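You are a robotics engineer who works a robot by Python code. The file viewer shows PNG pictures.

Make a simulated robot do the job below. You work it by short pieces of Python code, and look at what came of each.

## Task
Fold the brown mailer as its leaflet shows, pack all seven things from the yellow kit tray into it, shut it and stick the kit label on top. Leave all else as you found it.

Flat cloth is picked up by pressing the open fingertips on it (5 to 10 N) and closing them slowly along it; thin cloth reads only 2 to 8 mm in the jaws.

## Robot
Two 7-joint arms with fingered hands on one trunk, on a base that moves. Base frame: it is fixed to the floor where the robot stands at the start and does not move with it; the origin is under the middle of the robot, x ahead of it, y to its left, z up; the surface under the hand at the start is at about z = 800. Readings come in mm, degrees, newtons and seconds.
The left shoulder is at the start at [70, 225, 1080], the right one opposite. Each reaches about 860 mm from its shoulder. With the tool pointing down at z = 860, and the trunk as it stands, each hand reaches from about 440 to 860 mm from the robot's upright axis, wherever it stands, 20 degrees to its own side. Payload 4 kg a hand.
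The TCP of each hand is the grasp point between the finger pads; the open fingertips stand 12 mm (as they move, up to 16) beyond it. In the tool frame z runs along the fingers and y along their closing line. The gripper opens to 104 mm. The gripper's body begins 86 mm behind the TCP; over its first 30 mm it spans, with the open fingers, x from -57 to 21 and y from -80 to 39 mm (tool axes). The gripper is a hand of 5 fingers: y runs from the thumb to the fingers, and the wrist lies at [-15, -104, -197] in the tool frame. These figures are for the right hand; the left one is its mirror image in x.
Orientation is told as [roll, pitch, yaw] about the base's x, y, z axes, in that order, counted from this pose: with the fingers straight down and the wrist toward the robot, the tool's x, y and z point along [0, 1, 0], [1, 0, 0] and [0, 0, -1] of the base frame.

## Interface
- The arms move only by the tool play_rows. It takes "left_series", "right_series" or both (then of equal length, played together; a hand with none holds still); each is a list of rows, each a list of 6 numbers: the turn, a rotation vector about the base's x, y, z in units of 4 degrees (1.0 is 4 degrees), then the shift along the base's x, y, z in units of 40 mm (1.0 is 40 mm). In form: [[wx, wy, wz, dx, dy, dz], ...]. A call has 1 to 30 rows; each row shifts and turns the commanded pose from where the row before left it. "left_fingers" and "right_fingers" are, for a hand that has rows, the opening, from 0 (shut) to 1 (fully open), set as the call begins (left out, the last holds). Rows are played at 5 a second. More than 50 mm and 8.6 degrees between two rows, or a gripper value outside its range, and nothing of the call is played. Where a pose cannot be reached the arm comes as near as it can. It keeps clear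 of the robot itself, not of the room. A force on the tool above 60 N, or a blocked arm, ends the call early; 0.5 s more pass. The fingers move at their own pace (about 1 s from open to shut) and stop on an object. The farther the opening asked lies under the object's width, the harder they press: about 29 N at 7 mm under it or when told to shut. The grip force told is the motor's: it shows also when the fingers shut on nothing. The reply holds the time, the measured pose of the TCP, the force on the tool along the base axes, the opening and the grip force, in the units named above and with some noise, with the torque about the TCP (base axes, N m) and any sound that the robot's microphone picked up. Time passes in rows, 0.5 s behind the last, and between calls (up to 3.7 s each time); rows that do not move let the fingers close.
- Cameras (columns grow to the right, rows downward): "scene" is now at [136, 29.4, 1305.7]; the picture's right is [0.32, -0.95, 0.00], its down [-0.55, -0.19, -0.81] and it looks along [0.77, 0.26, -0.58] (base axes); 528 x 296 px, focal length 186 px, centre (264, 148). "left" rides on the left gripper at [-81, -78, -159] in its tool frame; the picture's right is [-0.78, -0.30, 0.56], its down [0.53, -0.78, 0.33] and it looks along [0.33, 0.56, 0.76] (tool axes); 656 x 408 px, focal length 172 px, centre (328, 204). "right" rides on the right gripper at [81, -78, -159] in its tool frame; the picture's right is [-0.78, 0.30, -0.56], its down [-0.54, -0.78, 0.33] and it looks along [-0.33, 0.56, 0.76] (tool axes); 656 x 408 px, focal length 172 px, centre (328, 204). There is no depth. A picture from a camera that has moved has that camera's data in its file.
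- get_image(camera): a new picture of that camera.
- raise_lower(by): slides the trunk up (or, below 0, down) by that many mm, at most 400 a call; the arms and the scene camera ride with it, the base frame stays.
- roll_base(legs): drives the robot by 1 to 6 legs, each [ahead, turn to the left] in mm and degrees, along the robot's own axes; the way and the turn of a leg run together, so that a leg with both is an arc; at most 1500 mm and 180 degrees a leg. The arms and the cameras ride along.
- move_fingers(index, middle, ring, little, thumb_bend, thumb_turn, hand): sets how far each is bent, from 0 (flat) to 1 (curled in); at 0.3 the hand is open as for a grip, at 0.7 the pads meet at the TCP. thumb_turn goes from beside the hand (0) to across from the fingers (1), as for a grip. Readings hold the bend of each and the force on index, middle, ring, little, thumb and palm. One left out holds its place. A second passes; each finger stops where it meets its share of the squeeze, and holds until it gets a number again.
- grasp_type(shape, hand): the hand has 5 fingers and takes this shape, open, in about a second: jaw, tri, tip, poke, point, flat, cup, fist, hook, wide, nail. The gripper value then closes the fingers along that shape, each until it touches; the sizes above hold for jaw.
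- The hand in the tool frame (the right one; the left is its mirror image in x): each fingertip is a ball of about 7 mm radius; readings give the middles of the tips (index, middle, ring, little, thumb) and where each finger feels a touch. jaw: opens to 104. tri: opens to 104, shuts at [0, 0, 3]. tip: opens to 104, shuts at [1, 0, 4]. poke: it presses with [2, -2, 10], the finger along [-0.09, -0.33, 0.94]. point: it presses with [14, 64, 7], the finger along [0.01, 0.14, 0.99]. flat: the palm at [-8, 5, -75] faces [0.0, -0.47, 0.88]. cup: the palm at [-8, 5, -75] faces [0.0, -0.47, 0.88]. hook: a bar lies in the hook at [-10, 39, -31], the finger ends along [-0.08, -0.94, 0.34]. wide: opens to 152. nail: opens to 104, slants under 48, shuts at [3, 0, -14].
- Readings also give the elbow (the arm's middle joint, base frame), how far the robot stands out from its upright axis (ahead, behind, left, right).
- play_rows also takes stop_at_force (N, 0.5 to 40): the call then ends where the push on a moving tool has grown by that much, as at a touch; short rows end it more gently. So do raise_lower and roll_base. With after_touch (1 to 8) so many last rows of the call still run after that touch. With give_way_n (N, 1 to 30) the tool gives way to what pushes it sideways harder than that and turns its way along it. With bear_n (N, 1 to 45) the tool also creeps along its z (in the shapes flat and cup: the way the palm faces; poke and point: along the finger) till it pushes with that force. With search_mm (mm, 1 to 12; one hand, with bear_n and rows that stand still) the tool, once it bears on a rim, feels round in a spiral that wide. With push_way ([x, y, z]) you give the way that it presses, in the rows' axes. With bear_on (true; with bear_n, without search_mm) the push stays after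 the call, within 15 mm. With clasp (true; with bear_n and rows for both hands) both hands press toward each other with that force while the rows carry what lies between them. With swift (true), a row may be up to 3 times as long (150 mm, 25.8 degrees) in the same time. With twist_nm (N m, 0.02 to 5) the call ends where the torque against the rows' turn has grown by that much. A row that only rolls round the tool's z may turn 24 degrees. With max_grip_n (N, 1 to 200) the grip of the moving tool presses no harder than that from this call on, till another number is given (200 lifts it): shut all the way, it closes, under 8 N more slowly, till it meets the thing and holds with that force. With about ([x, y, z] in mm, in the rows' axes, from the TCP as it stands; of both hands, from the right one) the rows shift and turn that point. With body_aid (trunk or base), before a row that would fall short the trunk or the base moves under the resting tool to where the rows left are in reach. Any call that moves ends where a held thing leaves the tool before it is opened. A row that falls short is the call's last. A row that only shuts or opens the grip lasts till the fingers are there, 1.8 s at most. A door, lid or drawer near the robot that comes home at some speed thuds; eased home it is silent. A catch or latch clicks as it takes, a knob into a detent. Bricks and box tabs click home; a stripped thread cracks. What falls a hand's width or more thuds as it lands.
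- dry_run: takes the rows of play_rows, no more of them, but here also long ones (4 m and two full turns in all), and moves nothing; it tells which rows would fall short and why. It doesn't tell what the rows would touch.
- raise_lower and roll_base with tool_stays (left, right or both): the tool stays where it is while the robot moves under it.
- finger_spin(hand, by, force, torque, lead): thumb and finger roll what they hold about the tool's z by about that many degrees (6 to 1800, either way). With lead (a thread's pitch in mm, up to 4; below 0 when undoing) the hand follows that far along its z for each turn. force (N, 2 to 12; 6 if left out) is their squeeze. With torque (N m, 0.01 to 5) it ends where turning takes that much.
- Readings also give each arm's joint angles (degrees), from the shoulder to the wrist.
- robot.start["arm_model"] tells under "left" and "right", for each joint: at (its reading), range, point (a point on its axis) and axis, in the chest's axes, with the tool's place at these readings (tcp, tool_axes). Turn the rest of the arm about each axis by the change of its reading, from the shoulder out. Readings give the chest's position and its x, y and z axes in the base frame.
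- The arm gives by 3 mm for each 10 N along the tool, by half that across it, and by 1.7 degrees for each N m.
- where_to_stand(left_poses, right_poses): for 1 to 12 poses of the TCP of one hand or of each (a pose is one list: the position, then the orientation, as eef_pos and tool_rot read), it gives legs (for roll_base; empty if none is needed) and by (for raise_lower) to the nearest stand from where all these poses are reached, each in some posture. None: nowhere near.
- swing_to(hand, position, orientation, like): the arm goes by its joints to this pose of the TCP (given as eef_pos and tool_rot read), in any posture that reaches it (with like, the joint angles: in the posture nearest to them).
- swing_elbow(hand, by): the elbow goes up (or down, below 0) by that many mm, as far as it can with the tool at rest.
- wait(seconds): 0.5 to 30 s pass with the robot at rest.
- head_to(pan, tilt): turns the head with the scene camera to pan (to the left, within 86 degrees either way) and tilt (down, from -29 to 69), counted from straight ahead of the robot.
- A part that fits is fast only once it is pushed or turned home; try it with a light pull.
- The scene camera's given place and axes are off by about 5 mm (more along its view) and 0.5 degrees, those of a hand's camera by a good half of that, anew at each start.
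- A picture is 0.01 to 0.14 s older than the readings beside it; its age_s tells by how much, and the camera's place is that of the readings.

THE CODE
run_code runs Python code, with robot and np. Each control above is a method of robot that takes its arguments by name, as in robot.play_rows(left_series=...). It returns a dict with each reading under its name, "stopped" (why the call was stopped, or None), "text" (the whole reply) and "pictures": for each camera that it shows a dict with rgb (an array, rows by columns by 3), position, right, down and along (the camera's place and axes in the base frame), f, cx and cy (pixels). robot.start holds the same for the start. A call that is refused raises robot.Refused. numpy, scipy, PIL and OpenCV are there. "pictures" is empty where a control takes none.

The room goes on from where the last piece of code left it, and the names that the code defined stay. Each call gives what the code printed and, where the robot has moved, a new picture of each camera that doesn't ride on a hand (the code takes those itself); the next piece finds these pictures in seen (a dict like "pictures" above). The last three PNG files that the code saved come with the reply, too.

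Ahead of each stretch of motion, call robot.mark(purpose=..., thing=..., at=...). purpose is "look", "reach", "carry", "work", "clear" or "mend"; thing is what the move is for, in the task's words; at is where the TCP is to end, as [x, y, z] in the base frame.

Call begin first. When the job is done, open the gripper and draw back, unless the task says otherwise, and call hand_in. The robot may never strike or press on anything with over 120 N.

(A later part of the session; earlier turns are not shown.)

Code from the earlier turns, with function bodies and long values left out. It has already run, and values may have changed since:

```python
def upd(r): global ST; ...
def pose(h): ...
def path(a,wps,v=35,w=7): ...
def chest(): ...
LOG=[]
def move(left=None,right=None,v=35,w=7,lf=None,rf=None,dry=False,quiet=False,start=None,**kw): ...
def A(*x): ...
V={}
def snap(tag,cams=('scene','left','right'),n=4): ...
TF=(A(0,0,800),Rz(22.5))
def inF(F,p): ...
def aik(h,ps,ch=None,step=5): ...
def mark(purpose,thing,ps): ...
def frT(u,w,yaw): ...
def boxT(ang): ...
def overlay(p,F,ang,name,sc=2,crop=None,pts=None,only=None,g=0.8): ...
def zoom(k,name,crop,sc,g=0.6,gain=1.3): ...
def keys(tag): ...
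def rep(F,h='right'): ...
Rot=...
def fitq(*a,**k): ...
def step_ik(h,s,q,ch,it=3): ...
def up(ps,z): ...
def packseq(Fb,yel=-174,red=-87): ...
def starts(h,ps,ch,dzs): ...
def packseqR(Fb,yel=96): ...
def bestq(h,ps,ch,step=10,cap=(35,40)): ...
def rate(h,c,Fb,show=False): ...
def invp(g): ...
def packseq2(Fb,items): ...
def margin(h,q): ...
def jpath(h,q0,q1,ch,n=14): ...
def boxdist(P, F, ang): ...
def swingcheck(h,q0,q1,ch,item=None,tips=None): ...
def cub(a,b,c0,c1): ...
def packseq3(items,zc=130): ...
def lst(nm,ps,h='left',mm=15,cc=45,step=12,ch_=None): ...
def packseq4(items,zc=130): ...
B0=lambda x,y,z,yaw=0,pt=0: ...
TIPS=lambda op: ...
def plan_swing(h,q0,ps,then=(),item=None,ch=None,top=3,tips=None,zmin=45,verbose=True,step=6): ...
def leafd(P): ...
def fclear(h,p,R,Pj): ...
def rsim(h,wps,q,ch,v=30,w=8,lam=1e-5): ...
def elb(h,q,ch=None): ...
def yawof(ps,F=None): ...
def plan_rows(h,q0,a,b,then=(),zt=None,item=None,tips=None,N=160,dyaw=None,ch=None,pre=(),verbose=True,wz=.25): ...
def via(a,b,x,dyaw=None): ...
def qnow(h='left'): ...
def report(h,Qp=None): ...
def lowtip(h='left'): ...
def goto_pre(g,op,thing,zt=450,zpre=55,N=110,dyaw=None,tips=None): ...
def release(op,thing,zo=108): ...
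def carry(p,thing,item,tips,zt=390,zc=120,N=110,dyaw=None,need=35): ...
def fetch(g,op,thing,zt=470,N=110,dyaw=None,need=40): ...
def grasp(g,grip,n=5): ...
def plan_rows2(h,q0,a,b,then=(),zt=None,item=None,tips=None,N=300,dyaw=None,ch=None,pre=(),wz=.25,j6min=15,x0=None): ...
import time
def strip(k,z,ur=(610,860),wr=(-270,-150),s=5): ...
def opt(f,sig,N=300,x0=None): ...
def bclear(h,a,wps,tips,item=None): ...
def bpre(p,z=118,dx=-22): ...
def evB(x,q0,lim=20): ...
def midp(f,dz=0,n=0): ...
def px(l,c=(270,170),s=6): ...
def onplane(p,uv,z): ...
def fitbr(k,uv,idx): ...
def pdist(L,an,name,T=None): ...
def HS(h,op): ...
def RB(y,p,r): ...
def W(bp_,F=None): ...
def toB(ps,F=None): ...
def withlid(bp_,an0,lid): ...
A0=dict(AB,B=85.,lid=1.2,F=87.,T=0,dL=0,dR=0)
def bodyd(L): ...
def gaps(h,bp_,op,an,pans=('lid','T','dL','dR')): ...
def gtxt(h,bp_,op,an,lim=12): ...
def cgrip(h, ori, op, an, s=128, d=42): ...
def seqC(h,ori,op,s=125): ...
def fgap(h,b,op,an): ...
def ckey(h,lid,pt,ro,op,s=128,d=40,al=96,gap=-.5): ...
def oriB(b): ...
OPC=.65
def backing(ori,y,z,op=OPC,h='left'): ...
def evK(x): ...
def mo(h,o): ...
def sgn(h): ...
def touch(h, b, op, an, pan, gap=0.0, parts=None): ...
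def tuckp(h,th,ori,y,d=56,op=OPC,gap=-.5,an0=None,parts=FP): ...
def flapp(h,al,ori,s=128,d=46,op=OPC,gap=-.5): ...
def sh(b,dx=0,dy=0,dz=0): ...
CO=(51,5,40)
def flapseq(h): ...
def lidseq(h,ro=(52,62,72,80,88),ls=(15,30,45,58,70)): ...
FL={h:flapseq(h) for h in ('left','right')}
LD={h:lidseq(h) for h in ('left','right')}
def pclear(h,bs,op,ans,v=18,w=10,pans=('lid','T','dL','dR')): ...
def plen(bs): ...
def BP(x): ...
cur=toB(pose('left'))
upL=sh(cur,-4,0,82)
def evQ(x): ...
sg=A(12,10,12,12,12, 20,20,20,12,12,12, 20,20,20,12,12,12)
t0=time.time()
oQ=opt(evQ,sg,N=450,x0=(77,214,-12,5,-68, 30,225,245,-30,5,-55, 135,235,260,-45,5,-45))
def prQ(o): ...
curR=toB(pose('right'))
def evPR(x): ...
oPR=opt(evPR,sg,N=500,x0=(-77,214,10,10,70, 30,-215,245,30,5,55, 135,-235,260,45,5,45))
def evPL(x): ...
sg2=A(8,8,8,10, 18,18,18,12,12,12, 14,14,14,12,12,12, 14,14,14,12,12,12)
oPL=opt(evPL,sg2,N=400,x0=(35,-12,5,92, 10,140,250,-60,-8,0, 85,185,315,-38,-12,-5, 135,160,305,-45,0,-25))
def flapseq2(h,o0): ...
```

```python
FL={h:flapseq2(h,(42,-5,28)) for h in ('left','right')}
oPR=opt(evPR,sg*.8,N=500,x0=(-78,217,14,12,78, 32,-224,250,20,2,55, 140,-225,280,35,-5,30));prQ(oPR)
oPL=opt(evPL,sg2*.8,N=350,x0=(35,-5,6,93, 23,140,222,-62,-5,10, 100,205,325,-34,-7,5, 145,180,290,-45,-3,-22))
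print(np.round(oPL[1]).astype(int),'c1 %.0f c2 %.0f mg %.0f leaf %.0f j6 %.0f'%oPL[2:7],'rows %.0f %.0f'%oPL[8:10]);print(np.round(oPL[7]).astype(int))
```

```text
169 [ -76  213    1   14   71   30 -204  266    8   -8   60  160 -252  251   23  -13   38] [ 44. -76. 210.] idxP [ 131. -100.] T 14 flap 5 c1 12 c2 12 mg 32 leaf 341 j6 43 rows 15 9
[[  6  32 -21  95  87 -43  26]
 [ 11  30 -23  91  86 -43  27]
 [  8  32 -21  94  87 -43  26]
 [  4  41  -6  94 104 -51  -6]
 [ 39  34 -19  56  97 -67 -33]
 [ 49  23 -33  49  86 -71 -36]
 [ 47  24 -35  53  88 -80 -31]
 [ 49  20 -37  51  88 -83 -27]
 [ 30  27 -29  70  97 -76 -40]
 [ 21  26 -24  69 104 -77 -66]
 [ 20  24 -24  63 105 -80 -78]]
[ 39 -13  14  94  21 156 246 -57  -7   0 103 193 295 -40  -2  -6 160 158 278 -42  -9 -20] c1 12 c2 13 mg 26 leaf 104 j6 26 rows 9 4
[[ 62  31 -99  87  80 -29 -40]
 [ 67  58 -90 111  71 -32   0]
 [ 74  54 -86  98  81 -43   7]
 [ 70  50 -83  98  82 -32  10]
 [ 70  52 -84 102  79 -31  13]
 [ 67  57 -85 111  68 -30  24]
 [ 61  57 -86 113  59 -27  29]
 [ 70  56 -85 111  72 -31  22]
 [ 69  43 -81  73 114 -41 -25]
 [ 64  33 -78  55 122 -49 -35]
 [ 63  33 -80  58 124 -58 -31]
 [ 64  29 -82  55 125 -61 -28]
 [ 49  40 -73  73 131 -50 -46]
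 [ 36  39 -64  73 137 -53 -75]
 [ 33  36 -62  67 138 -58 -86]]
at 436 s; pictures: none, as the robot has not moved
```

```python
Fb=frT(544.7,-558.8,-37.0)
cur=toB(pose('left'));upL=sh(cur,-4,0,82);curR=toB(pose('right'))
bR=oPR[2];xL=oPL[1];TO=tuple(xL[:3]);TY=float(np.clip(xL[3],50,94))
TK=[tuckp('left',th,TO,TY) for th in (0,20,40,60,80,101)]
for t in TK: print(np.round(t[0][0]),t[1],np.round(t[2]-A(353,0)))
TK=[t[0] for t in TK]
s1L=oPL[10]
mark('clear','red valve: let go in the mailer',W(upL))
r=move(left=[(*W(sh(cur,0,0,0)),2),(*W(sh(cur,0,0,16)),1),(*W(sh(cur,-3,0,62)),1)],lf=.452,quiet=True);rep(Fb,'left')
if not r['stopped']:
    mark('reach',"mailer's lid and front tuck flap",W(TK[0]))
    r=move(left=[(*W(upL),1)]+[W(b) for b in s1L[1:]],right=[W(sh(bR,-22,-14)),(*W(sh(bR,-5,-2)),2)],lf=.452,rf=OPC,v=36,w=8,quiet=True)
    rep(Fb,'left');report('left');rep(Fb,'right');print(r['stopped'],np.round(qnow('right')),ST['left_fingertips'],ST['right_fingertips'])
snap('v102')
o=fitq(keys('v102'),Fb,A0,['B','lid','T','dL','dR']);print(o[4])
overlay(V['v102_left'],Fb,A0,'a.png',2);overlay(V['v102_right'],Fb,A0,'b.png',2);zoom('v102_scene','c.png',(150,60,400,240),5)
```

```text
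[ 94. 124. 311.] idx [56. 94.]
[ 74. 124. 312.] idx [56. 94.]
[ 56. 124. 306.] idx [56. 94.]
[ 40. 124. 293.] idx [56. 94.]
[ 30. 124. 278.] mid [ 45. 106.]
[ 25. 124. 263.] ring [ 34. 119.]
   tips [[20.1, 7.1, 84.6], [35.8, 6.4, 88.1], [51.4, 6.4, 94.2], [25.1, 90.6, 86.5]] ff [0.0, 0.0, 0.1, 0.1, 0.1, 0.1] F [-0.1 -0.3  0.9] op 69.8 grip 0.1 []
   tips [[134.2, 94.9, 318.5], [145.4, 106.1, 315.3], [156.2, 118.8, 314.3], [75.0, 150.6, 299.2]] ff [0.1, 0.0, 0.1, 0.0, 0.0, 0.1] F [-1.  -0.5  0.6] op 69.8 grip 0.1 []
  q [ 68  50 -81  99  82 -33   9] elb [689 -62 506] leaf 229  tcp [ 705.6 -523.2  311.3] [-76.2 -13.  -13.9]
   tips [[79.3, -70.0, 205.5], [76.0, -75.6, 189.2], [73.6, -85.5, 175.3], [-1.9, -75.1, 219.6]] ff [0.0, 0.0, 0.1, 0.0, 0.0, 0.1] F [-0.2  0.7 -1. ] op 66.0 grip 0.1 []
None [ 10.  30. -22.  92.  85. -43.  28.] [[-5.7, 40.8, 3.5], [10.4, 41.6, 3.1], [26.9, 41.7, 0.1], [42.1, 41.3, -12.3], [0.0, -42.6, 2.7]] [[6.4, 40.8, 4.0], [-11.2, 41.3, 4.3], [-27.8, 42.0, -0.3], [-41.4, 39.1, -12.9], [0.2, -41.5, 3.0]]
pose [ 544.3 -558.6] yaw -36.8 {'B': (np.float64(83.8), 0), 'lid': (np.float64(2.2), 0), 'T': (np.float64(0.4), 127), 'dL': (np.float64(-0.9), 78), 'dR': (np.float64(1.1), 36)} n 482 med 0.53
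at 442 s; pictures: scene, a.png, b.png, c.png
```

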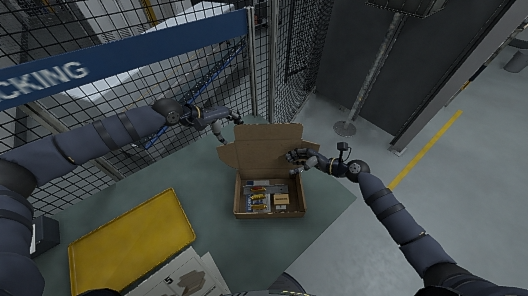

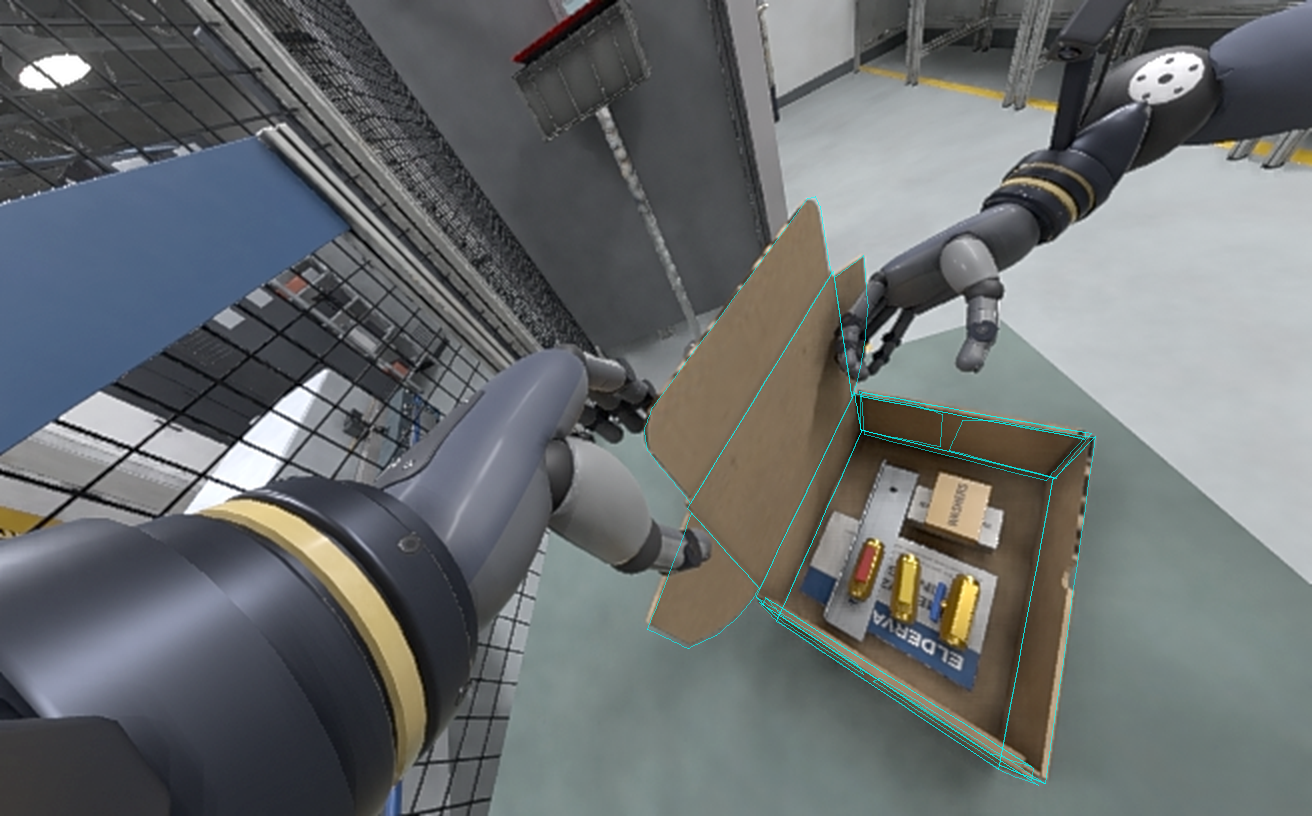

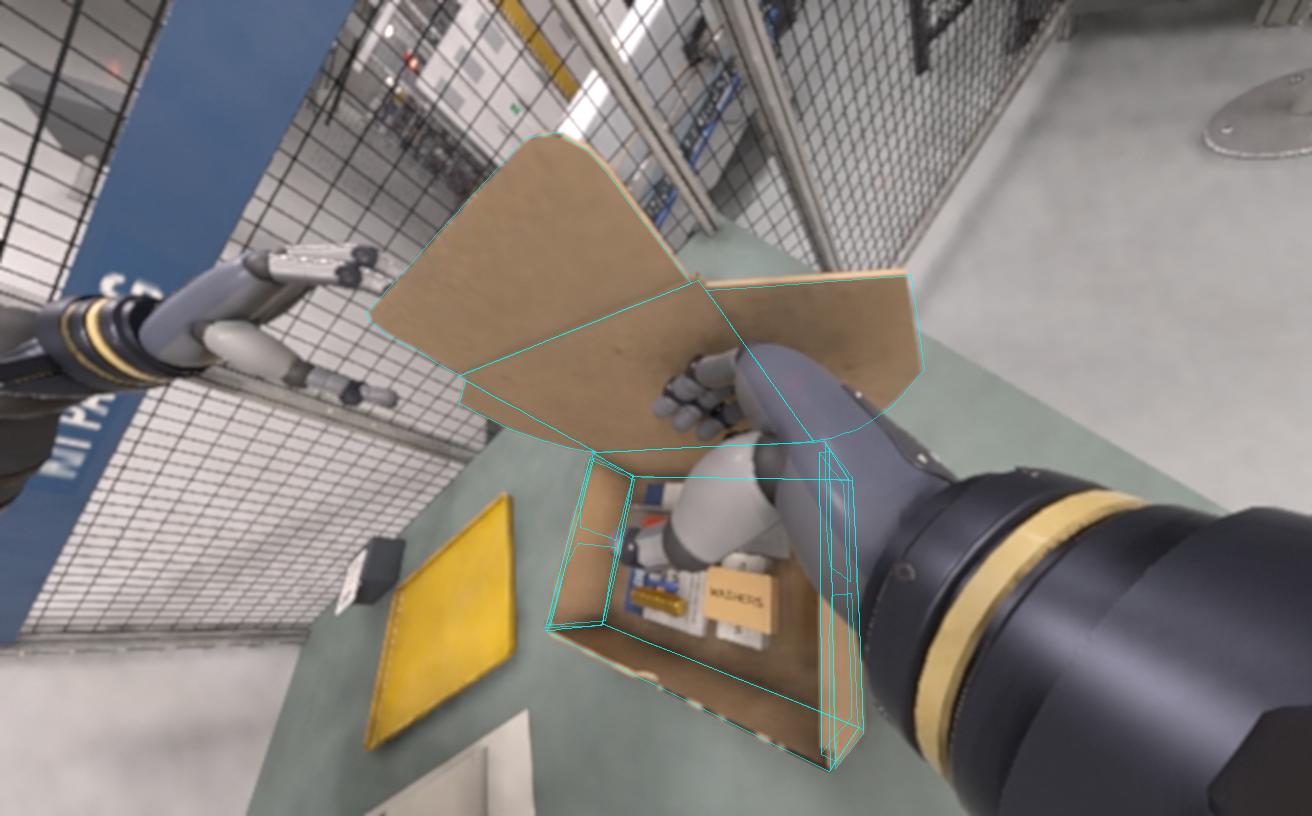

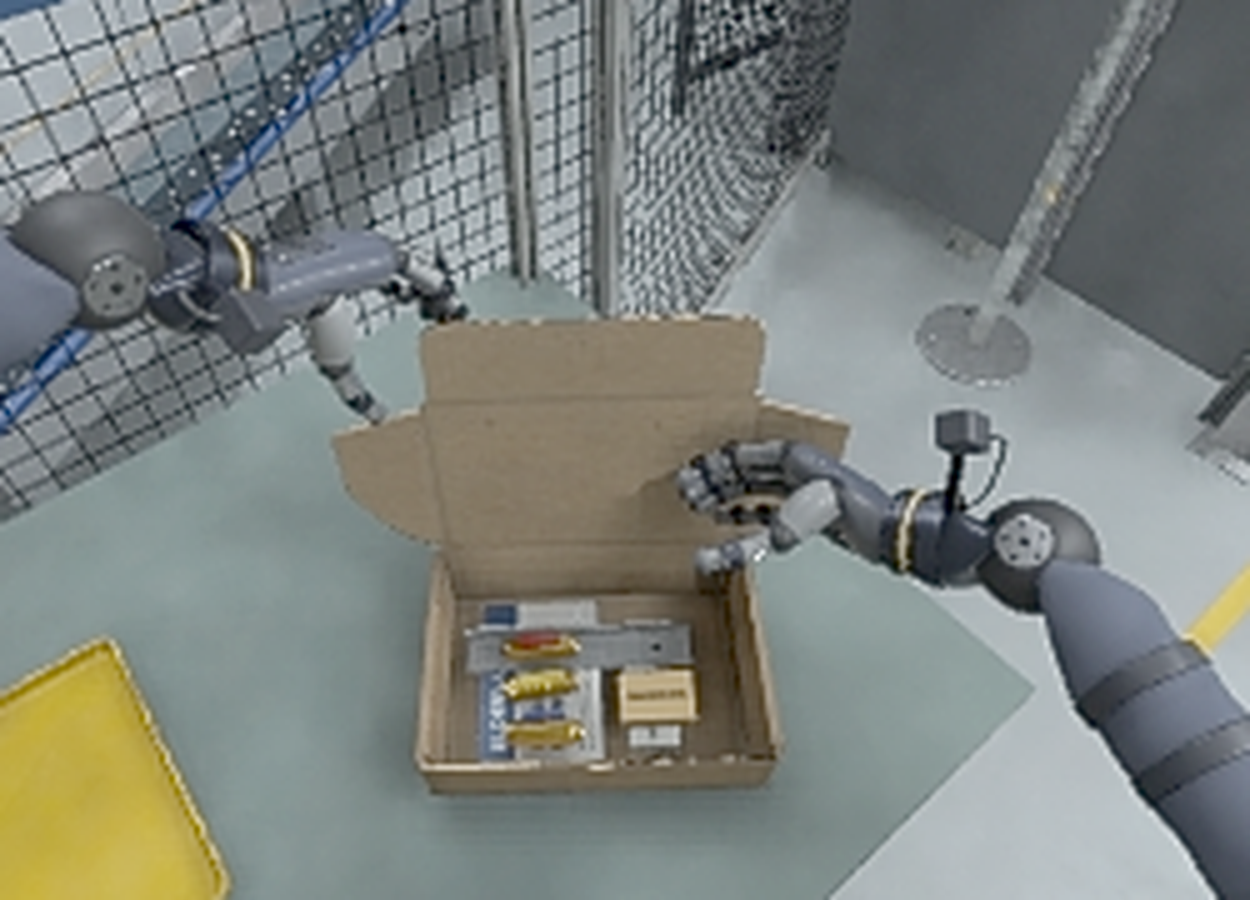

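```python
curL=toB(pose('left'));curR=toB(pose('right'))
def TOf(th): f=min(max((th-20)/80,0),1);return A(39,-13,14)*(1-f)+A(36,-8,-2)*f
TY=14
TKf=lambda th,gap=-.5:tuckp('left',th,TOf(th),TY,d=58,gap=gap)
for th in (0,20,40,60,80,101):
    t=TKf(th);print(th,np.round(t[0][0]),t[1],np.round(t[2]-A(353,0)),gtxt('left',t[0],OPC,dict(A0,T=th),10))
def evB2(x):
    b,nm,c=backing(x[2:5],x[0],x[1],h='right');n,C,r=HS('right',OPC);L=b[0]+C@b[1].T
    cT=min((pdist(L,dict(A0,T=t),'T')[0]-r).min() for t in (60,80,95,104));cF=(pdist(L,A0,'dR')[0]-r).min()
    M,Cl,J6,Q=rsim('right',[W(curR),W(b)],qnow('right'),chest())
    d=np.degrees(Rot.from_matrix(b[1]@curR[1].T).magnitude())
    return 3*min(cT,10)+2*min(cF,4)+min(c[0],132)*.8-abs(c[1]-8)+min(M,25)+.5*min(J6,20)-d*.3+.5*min((bodyd(L)-r).min(),20),x,b,nm,c,cT,cF,M,J6,Q
o=opt(evB2,A(10,6,8,8,6),N=300,x0=(25,213,5,10,88));print(np.round(o[1]),np.round(o[2][0]),o[3],np.round(o[4]),np.round(o[5:9]),np.round(o[9]));bR=o[2]
def hh(bl,br,opl=OPC,opr=OPC):
    n1,C1,r1=HS('left',opl);n2,C2,r2=HS('right',opr);D=np.linalg.norm((bl[0]+C1@bl[1].T)[:,None]-(br[0]+C2@br[1].T)[None],axis=2)-r1[:,None]-r2[None]
    i,j=np.unravel_index(D.argmin(),D.shape);return round(D.min()),n1[i],n2[j]
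print([hh(TKf(th)[0],bR) for th in (0,60,101)])
print(rsim('left',[W(curL),W(sh(TKf(0)[0],10))]+[W(TKf(th)[0]) for th in (0,50,101)],qnow(),chest()))
print('slide L',pclear('left',[curL,sh(TKf(0)[0],10)],OPC,[A0]),'slide R',pclear('right',[curR,sh(bR,-4)],OPC,[A0]))
fz=[(round(r['time']),r['left_contact_force'][2],r['left_grasp_force']) for r in LOG[-75:] if 'left_contact_force' in r];print(fz)
```

```text
0 [ 94.  44. 313.] idx [58. 14.] idx/T:-1 idxP/T:7
20 [ 74.  44. 314.] idx [58. 14.] idx/T:-1 mid/T:9
40 [ 54.  44. 309.] idx [58. 14.] idx/T:-1 mid/T:6
60 [ 37.  43. 297.] idx [58. 14.] idx/T:-1 mid/T:4
80 [ 26.  43. 281.] idx [58. 14.] idx/T:-0 mid/T:2 ring/T:7
101 [ 21.  42. 262.] mid [48. 27.] mid/T:-0 idx/T:-0 ring/T:3
[ 35. 216.   2.  11.  89.] [ 45.  35. 213.] idxP [126.   8.] [10. 69. 34. 36.] [[  8.  11. -22.  83.  97. -36.  12.]]
[(84, np.str_('th'), np.str_('idx')), (58, np.str_('th'), np.str_('th')), (32, np.str_('th'), np.str_('th'))]
(np.float64(36.466676225284544), np.float64(179.89652811272902), np.float64(33.71447512864317), [array([ 69.37,  40.13, -81.84,  98.99,  65.9 , -35.89,  27.41]), array([ 68.85,  41.05, -81.73, 101.35,  63.76, -36.32,  29.68]), array([ 66.17,  42.58, -82.03, 113.91,  44.95, -46.41,  45.8 ]), array([ 62.14,  37.81, -85.44, 117.53,  28.42, -59.78,  53.94])])
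slide L 9.478014682920499 slide R 3.991205873168184
[(261, 18.4, 10.1), (263, 19.1, 10.6), (264, 21.0, 10.8), (266, 19.0, 10.5), (268, 19.4, 10.3), (269, 19.4, 10.4), (270, 0.5, 0.1), (277, -0.9, 0.2), (283, -1.1, 0.1), (285, -1.1, 0.0), (288, 2.3, 0.1), (290, 2.5, 4.5), (291, 3.3, 4.5), (292, 2.1, 11.2), (294, 3.1, 22.0), (295, 4.5, 28.8), (299, 0.6, 29.6), (300, 7.7, 8.1), (302, 31.8, 7.3), (304, -2.7, 28.8), (307, -3.0, 28.9), (309, -2.5, 29.3), (320, -2.8, 29.0), (322, 0.2, 28.9), (324, 0.0, 0.0), (325, -0.2, 0.0), (328, 0.1, 0.0), (330, 0.9, 0.1), (332, 4.0, 15.5), (334, -1.0, 15.4), (338, -0.8, 15.5), (339, 1.5, 16.3), (342, -0.1, 0.1), (345, -0.3, 0.1), (346, 3.5, 0.1), (347, 7.5, 7.3), (348, -0.1, 20.2), (349, 0.4, 2.5), (351, -0.4, 0.1), (352, 0.1, 0.0), (354, 0.2, 12.3), (360, -0.1, 12.7), (362, -0.1, 0.1), (366, 0.2, 0.1), (367, 0.4, 0.0), (369, 0.5, 12.9), (374, 0.0, 13.0), (376, 0.2, 0.1), (379, 0.1, 0.0), (380, 0.3, 0.1), (382, 0.1, 17.8), (387, 0.3, 17.9), (389, 0.2, 0.0), (393, 1.1, 0.0), (394, 3.4, 0.1), (397, 3.0, 18.3), (398, -1.7, 18.0), (398, -1.2, 17.6), (403, 0.0, 17.8), (405, 0.1, 0.0), (408, 0.1, 0.1), (410, 8.9, 0.1), (411, 5.0, 22.1), (412, -1.6, 22.1), (414, -2.1, 21.8), (417, -1.2, 22.0), (419, 1.7, 22.3), (422, 0.4, 0.0), (426, 0.0, 0.1), (427, 0.3, 0.0), (429, 0.1, 18.1), (430, -2.1, 17.9), (436, 3.5, 17.9), (438, 0.9, 0.1), (442, 0.6, 0.1)]
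at 442 s; pictures: none, as the robot has not moved
```

```python
mark('work',"mailer's front tuck flap: fold it forward",W(TKf(101)[0]))
bR2=sh(bR,-2.5)
r=move(left=[(*W(sh(TKf(0)[0],9)),4),(*W(TKf(0)[0]),1),(*W(TKf(14)[0]),1),(*W(TKf(28)[0]),1)],right=[(*W(sh(bR,-6)),4),(*W(bR2),1)],quiet=True)
rep(Fb,'left');rep(Fb,'right');print(r['stopped'])
snap('v103')
o=fitq(keys('v103'),Fb,dict(A0,T=24,lid=3),['B','lid','T','dL','dR']);print(o[4])
overlay(V['v103_left'],o[0],o[1],'a.png',2);overlay(V['v103_right'],o[0],o[1],'b.png',2)
```

```text
tips [[97.7, 13.6, 320.6], [105.8, 26.7, 316.9], [116.4, 39.7, 316.2], [34.6, 70.1, 300.9]] ff [3.3, 0.1, 0.0, 0.1, 0.0, 0.0] F [ 4.1  0.1 -0.2] op 70.0 grip 0.0 []
   tips [[83.7, 41.4, 210.4], [78.5, 40.9, 193.7], [78.2, 36.4, 176.7], [1.9, 37.3, 220.7]] ff [0.0, 5.3, 0.1, 0.0, 0.1, 0.1] F [-5.   0.4 -0.2] op 64.9 grip 0.0 []
None
pose [ 553.4 -566.7] yaw -34.8 {'B': (np.float64(82.0), 0), 'lid': (np.float64(12.0), 0), 'T': (np.float64(7.8), 74), 'dL': (np.float64(-0.5), 84), 'dR': (np.float64(1.7), 47)} n 385 med 0.52
at 444 s; pictures: scene, a.png, b.png
```

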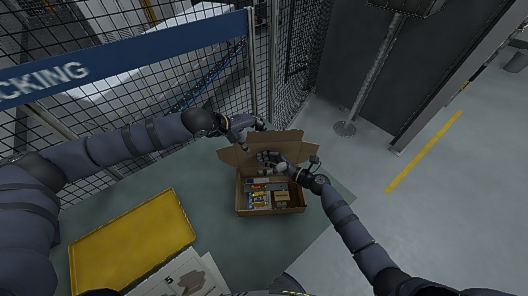

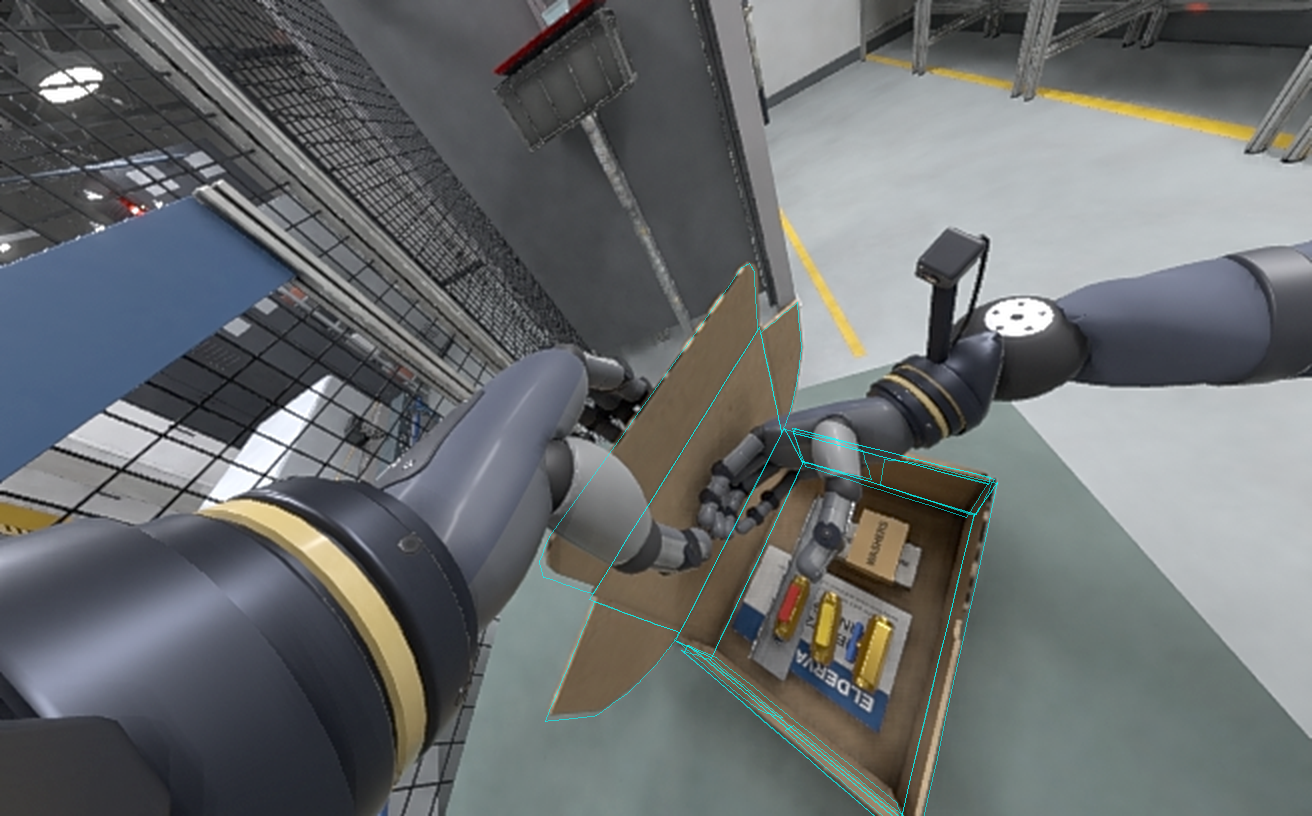

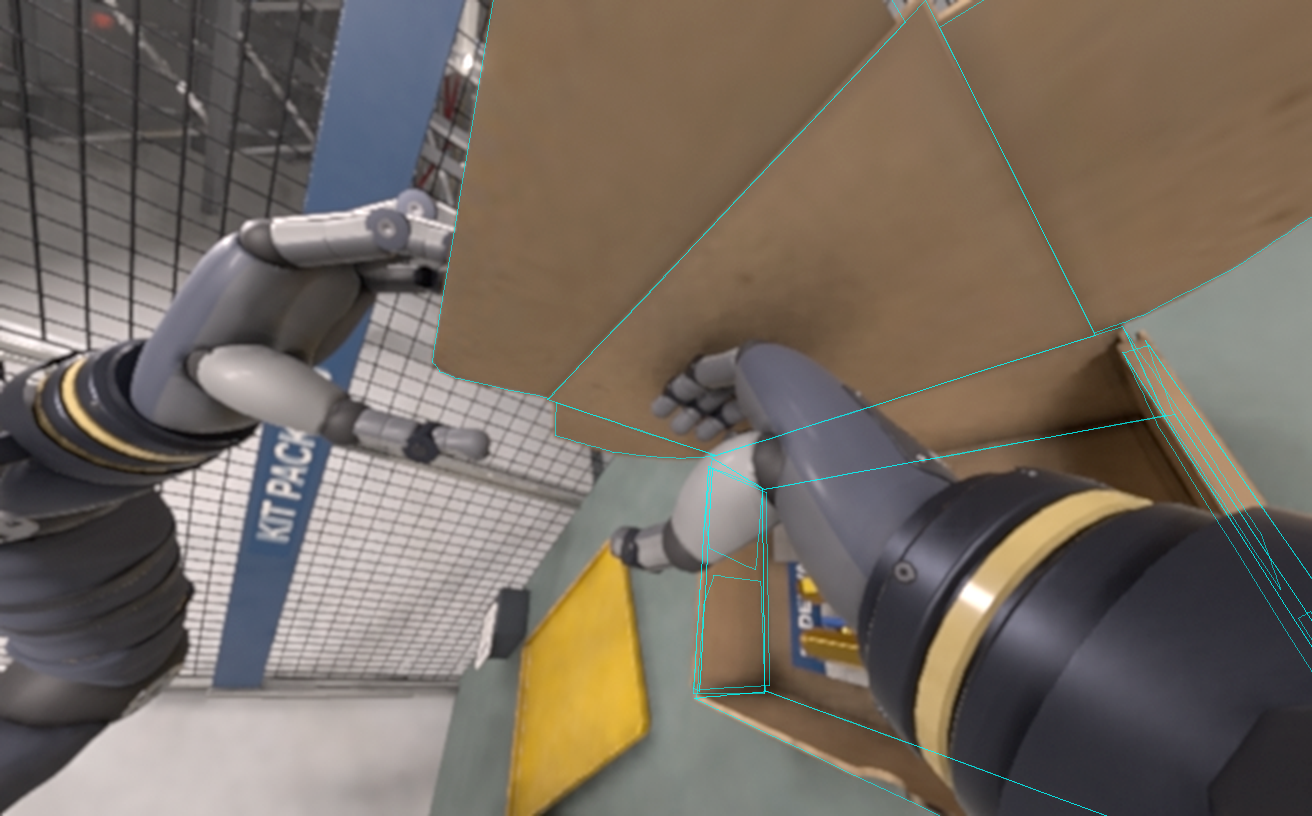

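```python
o=fitq(keys('v103'),frT(552,-564,-35),dict(A0,T=9,lid=9),['lid','T','dL','dR','F']);print(o[4]);
o2=fitq(keys('v103'),frT(552,-564,-35),dict(A0,T=9,lid=9),['B','lid','T','dL','dR','F']);print(o2[4])
overlay(V['v103_left'],o[0],o[1],'a.png',3,(250,110,520,408));overlay(V['v103_scene'],o[0],o[1],'b.png',6,(200,110,340,230))
print(ST['left_touch'],ST['right_touch'])
for h in ('left','right'):
    ps=pose(h)
    for t in ST[h+'_touch']:
        if t: print(h,np.round(inF(o[0],ps[0]+ps[1]@A(*t)),1))
print(gtxt('right',toB(pose('right'),o[0]),OPC,o[1],8),'|',gtxt('left',toB(pose('left'),o[0]),OPC,o[1],8))
```

```text
pose [ 557.4 -568.7] yaw -35.1 {'lid': (np.float64(9.1), 0), 'T': (np.float64(7.9), 74), 'dL': (np.float64(0.6), 84), 'dR': (np.float64(1.0), 47), 'F': (np.float64(83.4), 65)} n 368 med 0.54
pose [ 555.  -567.2] yaw -35.0 {'B': (np.float64(82.9), 0), 'lid': (np.float64(11.1), 0), 'T': (np.float64(7.7), 74), 'dL': (np.float64(0.4), 84), 'dR': (np.float64(1.1), 48), 'F': (np.float64(85.5), 68)} n 388 med 0.53
[[-9.2, 39.7, 4.4], None, None, None, None] [None, [-9.7, 65.4, -36.9], None, None, None]
left [ 76.1  10.8 319.5]
right [ 90.1  -1.6 190.3]
idxP/lid:1 idx/lid:2 ringP/lid:7 ring/lid:7 | idx/T:-3 mid/T:7
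at 444 s; pictures: a.png, b.png
```

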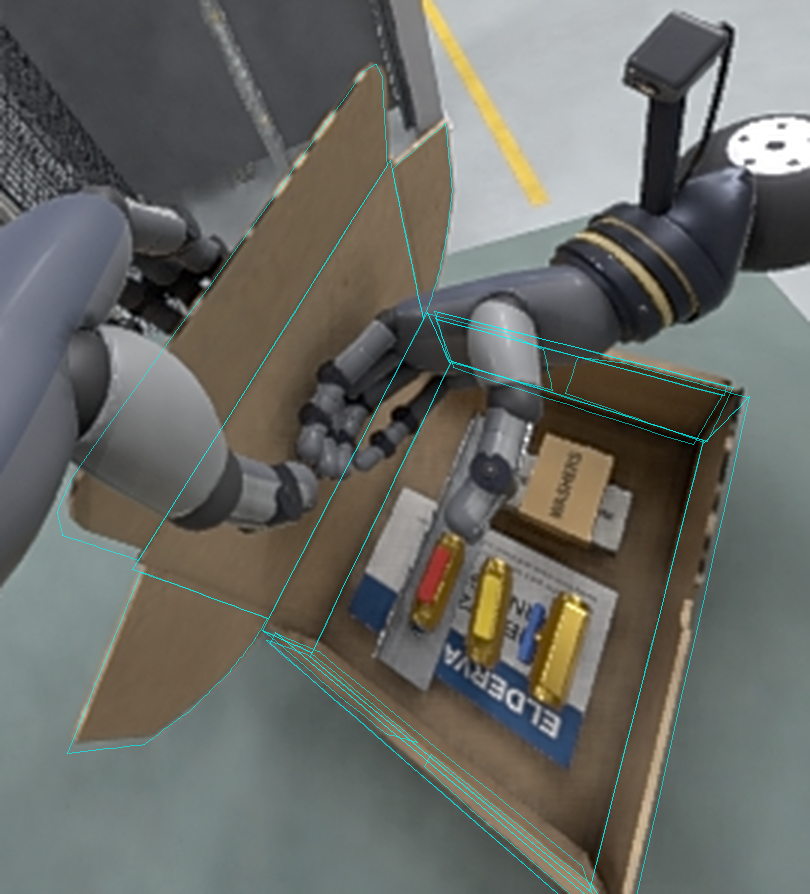

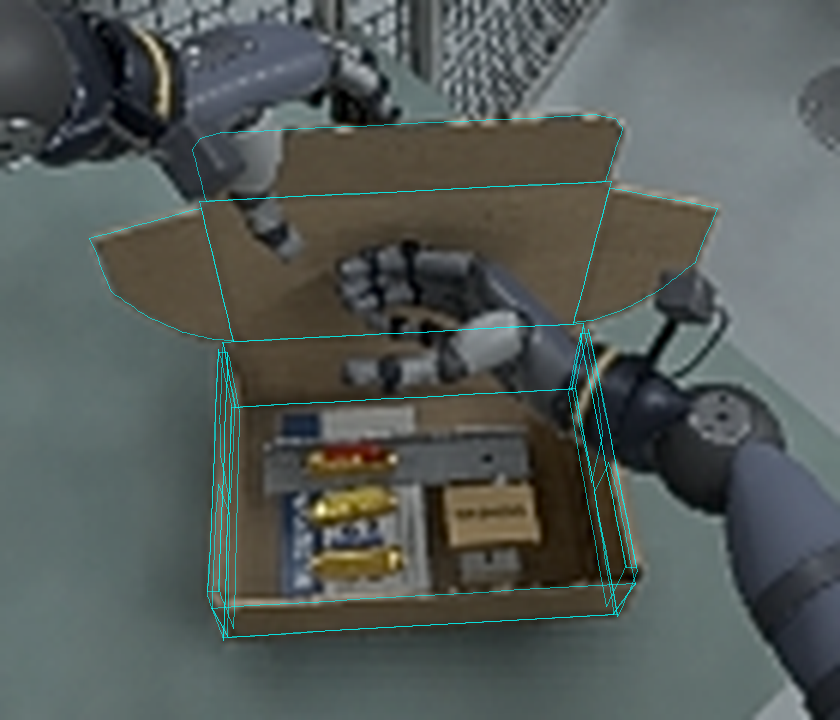

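```python
Fb=frT(556,-568,-35.0);A1=dict(A0,B=84,lid=10,F=85)
curL=toB(pose('left'));curR=toB(pose('right'))
TKg=lambda th,gap=-1.5,lid=10.5:tuckp('left',th,TOf(th)-A(-2,0,0),12,d=58,gap=gap,an0=dict(A1,lid=lid))[0]
print(np.round(curL[0]),np.round(TKg(8)[0]),np.round(curR[0]))
Rup=lambda dz,dx=0:sh(curR,-dz*np.tan(np.radians(4.5))+dx,0,dz)
for dz in (42,30,15,0,-12):
    print(dz,[(th,int(gaps('right',Rup(dz),OPC,dict(A1,T=th))[1]['T'].min())) for th in (20,35,50,65,80,101)],hh(TKg(50),Rup(dz)),hh(TKg(101),Rup(dz)))
mark('work',"mailer's front tuck flap: fold it forward",W(TKg(101)))
r=move(left=[(*W(sh(curL,4)),1),(*W(sh(curL,5)),1),(*W(TKg(8)),1),(*W(TKg(18)),1),(*W(TKg(30)),1),(*W(TKg(42)),1)],
       right=[(*W(Rup(8,-2.5)),1),(*W(Rup(34,-2)),1),(*W(Rup(40,0)),1),(*W(Rup(40,0)),2),(*W(Rup(36,0)),1)],quiet=True)
rep(Fb,'left');rep(Fb,'right');print(r['stopped'])
snap('v104')
o=fitq(keys('v104'),Fb,dict(A1,T=38),['lid','T','dL','dR','F']);print(o[4])
overlay(V['v104_left'],o[0],o[1],'a.png',2);overlay(V['v104_right'],o[0],o[1],'b.png',2)
```

```text
[ 54.  44. 313.] [ 53.  43. 314.] [ 29.  35. 212.]
42 [(20, 4), (35, 4), (50, 4), (65, 0), (80, -9), (101, -16)] (24, np.str_('th'), np.str_('th')) (7, np.str_('ring'), np.str_('idx'))
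30 [(20, 13), (35, 13), (50, 13), (65, 11), (80, 1), (101, -17)] (32, np.str_('th'), np.str_('th')) (15, np.str_('ring'), np.str_('idx'))
15 [(20, 26), (35, 26), (50, 26), (65, 25), (80, 16), (101, -9)] (44, np.str_('th'), np.str_('th')) (22, np.str_('th'), np.str_('th'))
0 [(20, 39), (35, 39), (50, 39), (65, 35), (80, 31), (101, 3)] (57, np.str_('th'), np.str_('th')) (29, np.str_('th'), np.str_('th'))
-12 [(20, 50), (35, 50), (50, 38), (65, 31), (80, 34), (101, 15)] (68, np.str_('th'), np.str_('th')) (37, np.str_('th'), np.str_('th'))
   tips [[52.3, 11.4, 310.8], [60.6, 24.6, 308.0], [71.4, 37.4, 308.2], [-9.5, 69.3, 293.1]] ff [5.9, 0.0, 0.1, 0.1, 0.0, 0.0] F [6.7 0.8 1.3] op 70.8 grip 0.1 []
   tips [[65.7, 38.2, 245.5], [61.6, 37.7, 228.3], [59.8, 33.5, 211.8], [-16.1, 37.4, 256.4]] ff [0.1, 9.2, 0.0, 0.0, 0.0, 0.1] F [-8.5 -0.5 -1.7] op 65.2 grip 0.1 []
None
pose [ 560.1 -569.5] yaw -34.2 {'lid': (np.float64(12.4), 0), 'T': (np.float64(35.8), 85), 'dL': (np.float64(-0.2), 71), 'dR': (np.float64(2.5), 36), 'F': (np.float64(83.8), 72)} n 386 med 0.56
at 446 s; pictures: scene, a.png, b.png
```

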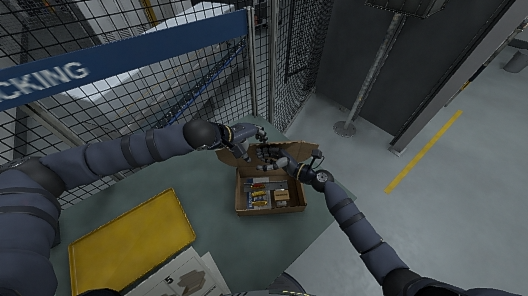

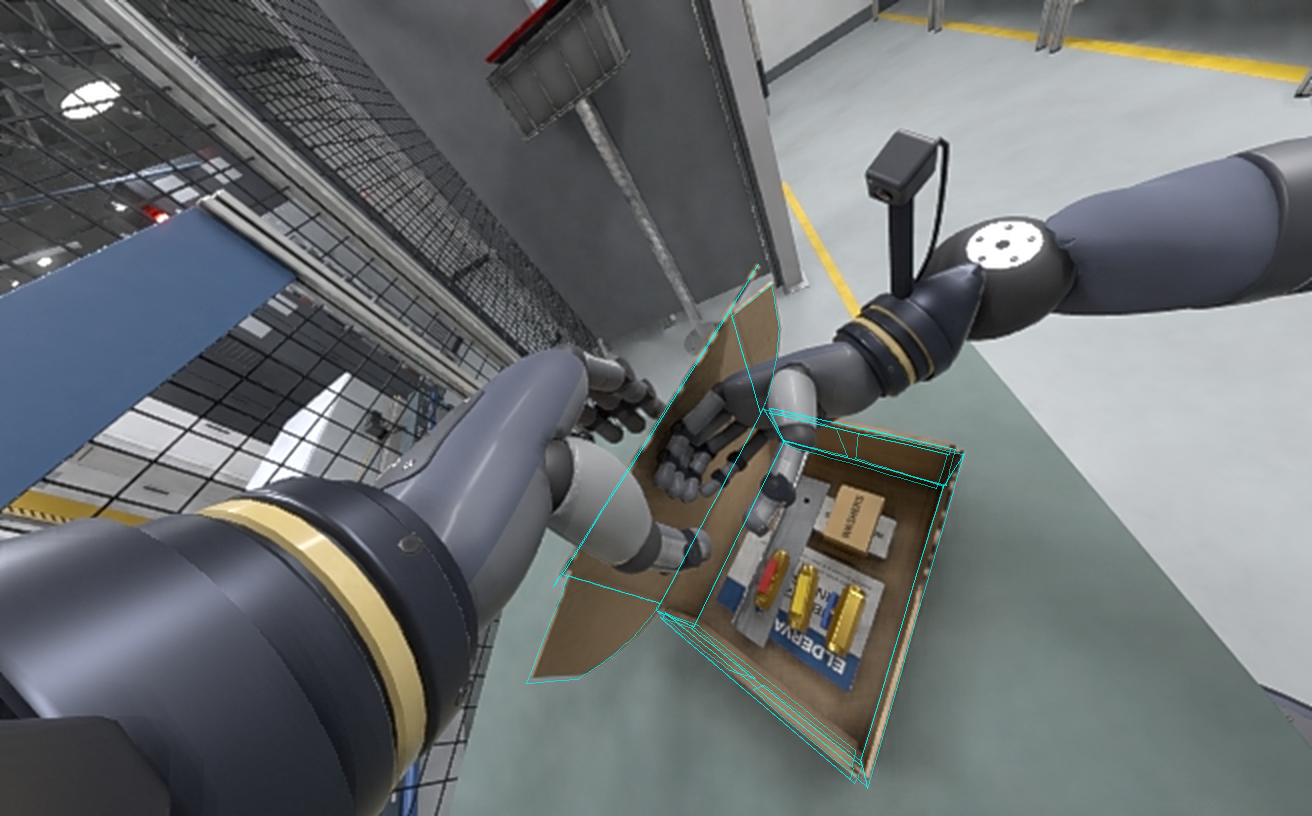

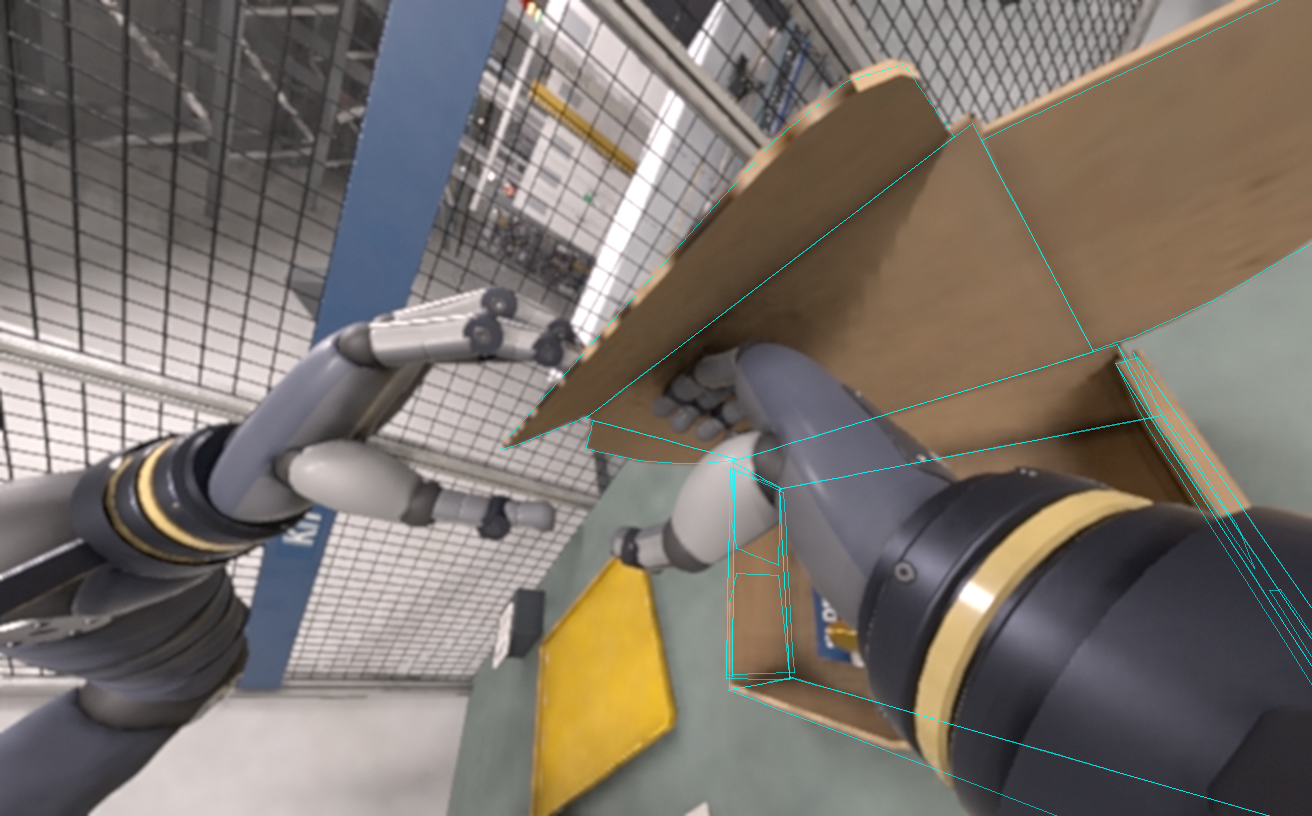

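```python
Fb=frT(560.1,-569.5,-34.2);A1=dict(A0,B=84,lid=12.4,F=84)
curL=toB(pose('left'));curR=toB(pose('right'));print(np.round(curL[0],1),oriB(curL),np.round(curR[0],1))
def oriB(b): 
    e=yawof(W(b));return np.round(A(e[0]-np.degrees(np.arctan2((TF[1].T@Fb[1])[1,0],(TF[1].T@Fb[1])[0,0])),e[1],e[2]))
TKg=lambda th,d,lid,gap=-3:tuckp('left',th,TOf(th)-A(-2,0,0),10,d=d,gap=gap,an0=dict(A1,lid=lid))[0]
print(np.round(TKg(36,60,12.4)[0],1),np.round(TKg(36,58,12.4)[0],1))
Ls=[TKg(46,58,12),TKg(57,57,11.5),TKg(68,57,11),TKg(79,57,10.5),TKg(90,57,10),TKg(100,57,10)]
Rs=[sh(curR,0.5,0,-4),sh(curR,1.5,0,-14),sh(curR,1,0,-28),sh(curR,-3,-4,-42),sh(curR,-8,-18,-50),sh(curR,-10,-36,-52)]
for l,r_,th in zip(Ls,Rs,(46,57,68,79,90,100)): print(th,np.round(l[0]),np.round(r_[0]),gtxt('right',r_,OPC,dict(A1,T=th,lid=11),12),hh(l,r_)[0])
r=move(left=[(*W(b),1) for b in Ls],right=[(*W(b),1) for b in Rs],quiet=True)
rep(Fb,'left');rep(Fb,'right');print(r['stopped'])
snap('v105')
o=fitq(keys('v105'),Fb,dict(A1,T=97,lid=10.5),['lid','T','dL','dR','F']);print(o[4])
overlay(V['v105_left'],o[0],o[1],'a.png',2);overlay(V['v105_right'],o[0],o[1],'b.png',2)
```

```text
[ 18.8  42.5 304.2] [-38. -12. -10.] [ 20.7  32.9 247.7]
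[ 16.4  41.  303.9] [ 17.7  41.  302.4]
46 [ 11.  41. 297.] [ 21.  33. 244.] idxP/lid:5 idx/lid:6 ringP/lid:12 30
57 [  7.  41. 289.] [ 22.  33. 234.] idxP/lid:5 idx/lid:6 ringP/lid:12 32
68 [  3.  40. 280.] [ 22.  33. 220.] idxP/lid:7 idx/lid:7 37
79 [  1.  40. 271.] [ 18.  29. 206.]  43
90 [  1.  40. 262.] [ 13.  15. 198.]  51
100 [  1.  39. 254.] [ 11.  -3. 196.]  53
   tips [[26.1, 7.3, 257.6], [38.0, 20.1, 259.2], [46.7, 32.4, 262.3], [-34.9, 62.5, 246.9]] ff [0.0, 6.2, 0.0, 0.1, 0.0, 0.1] F [-0.6  0.2  6. ] op 69.2 grip 0.1 []
   tips [[54.1, -0.1, 194.7], [50.6, -0.8, 177.2], [48.6, -4.9, 161.0], [-28.8, -0.5, 203.9]] ff [0.1, 0.1, 0.0, 0.0, 0.0, 0.1] F [-0.3 -0.3  0.6] op 66.3 grip 0.1 []
None
pose [ 559.4 -571.2] yaw -34.6 {'lid': (np.float64(13.4), 0), 'T': (np.float64(102.0), 87), 'dL': (np.float64(0.2), 33), 'dR': (np.float64(0.2), 64), 'F': (np.float64(84.5), 71)} n 374 med 0.50
at 448 s; pictures: scene, a.png, b.png
```

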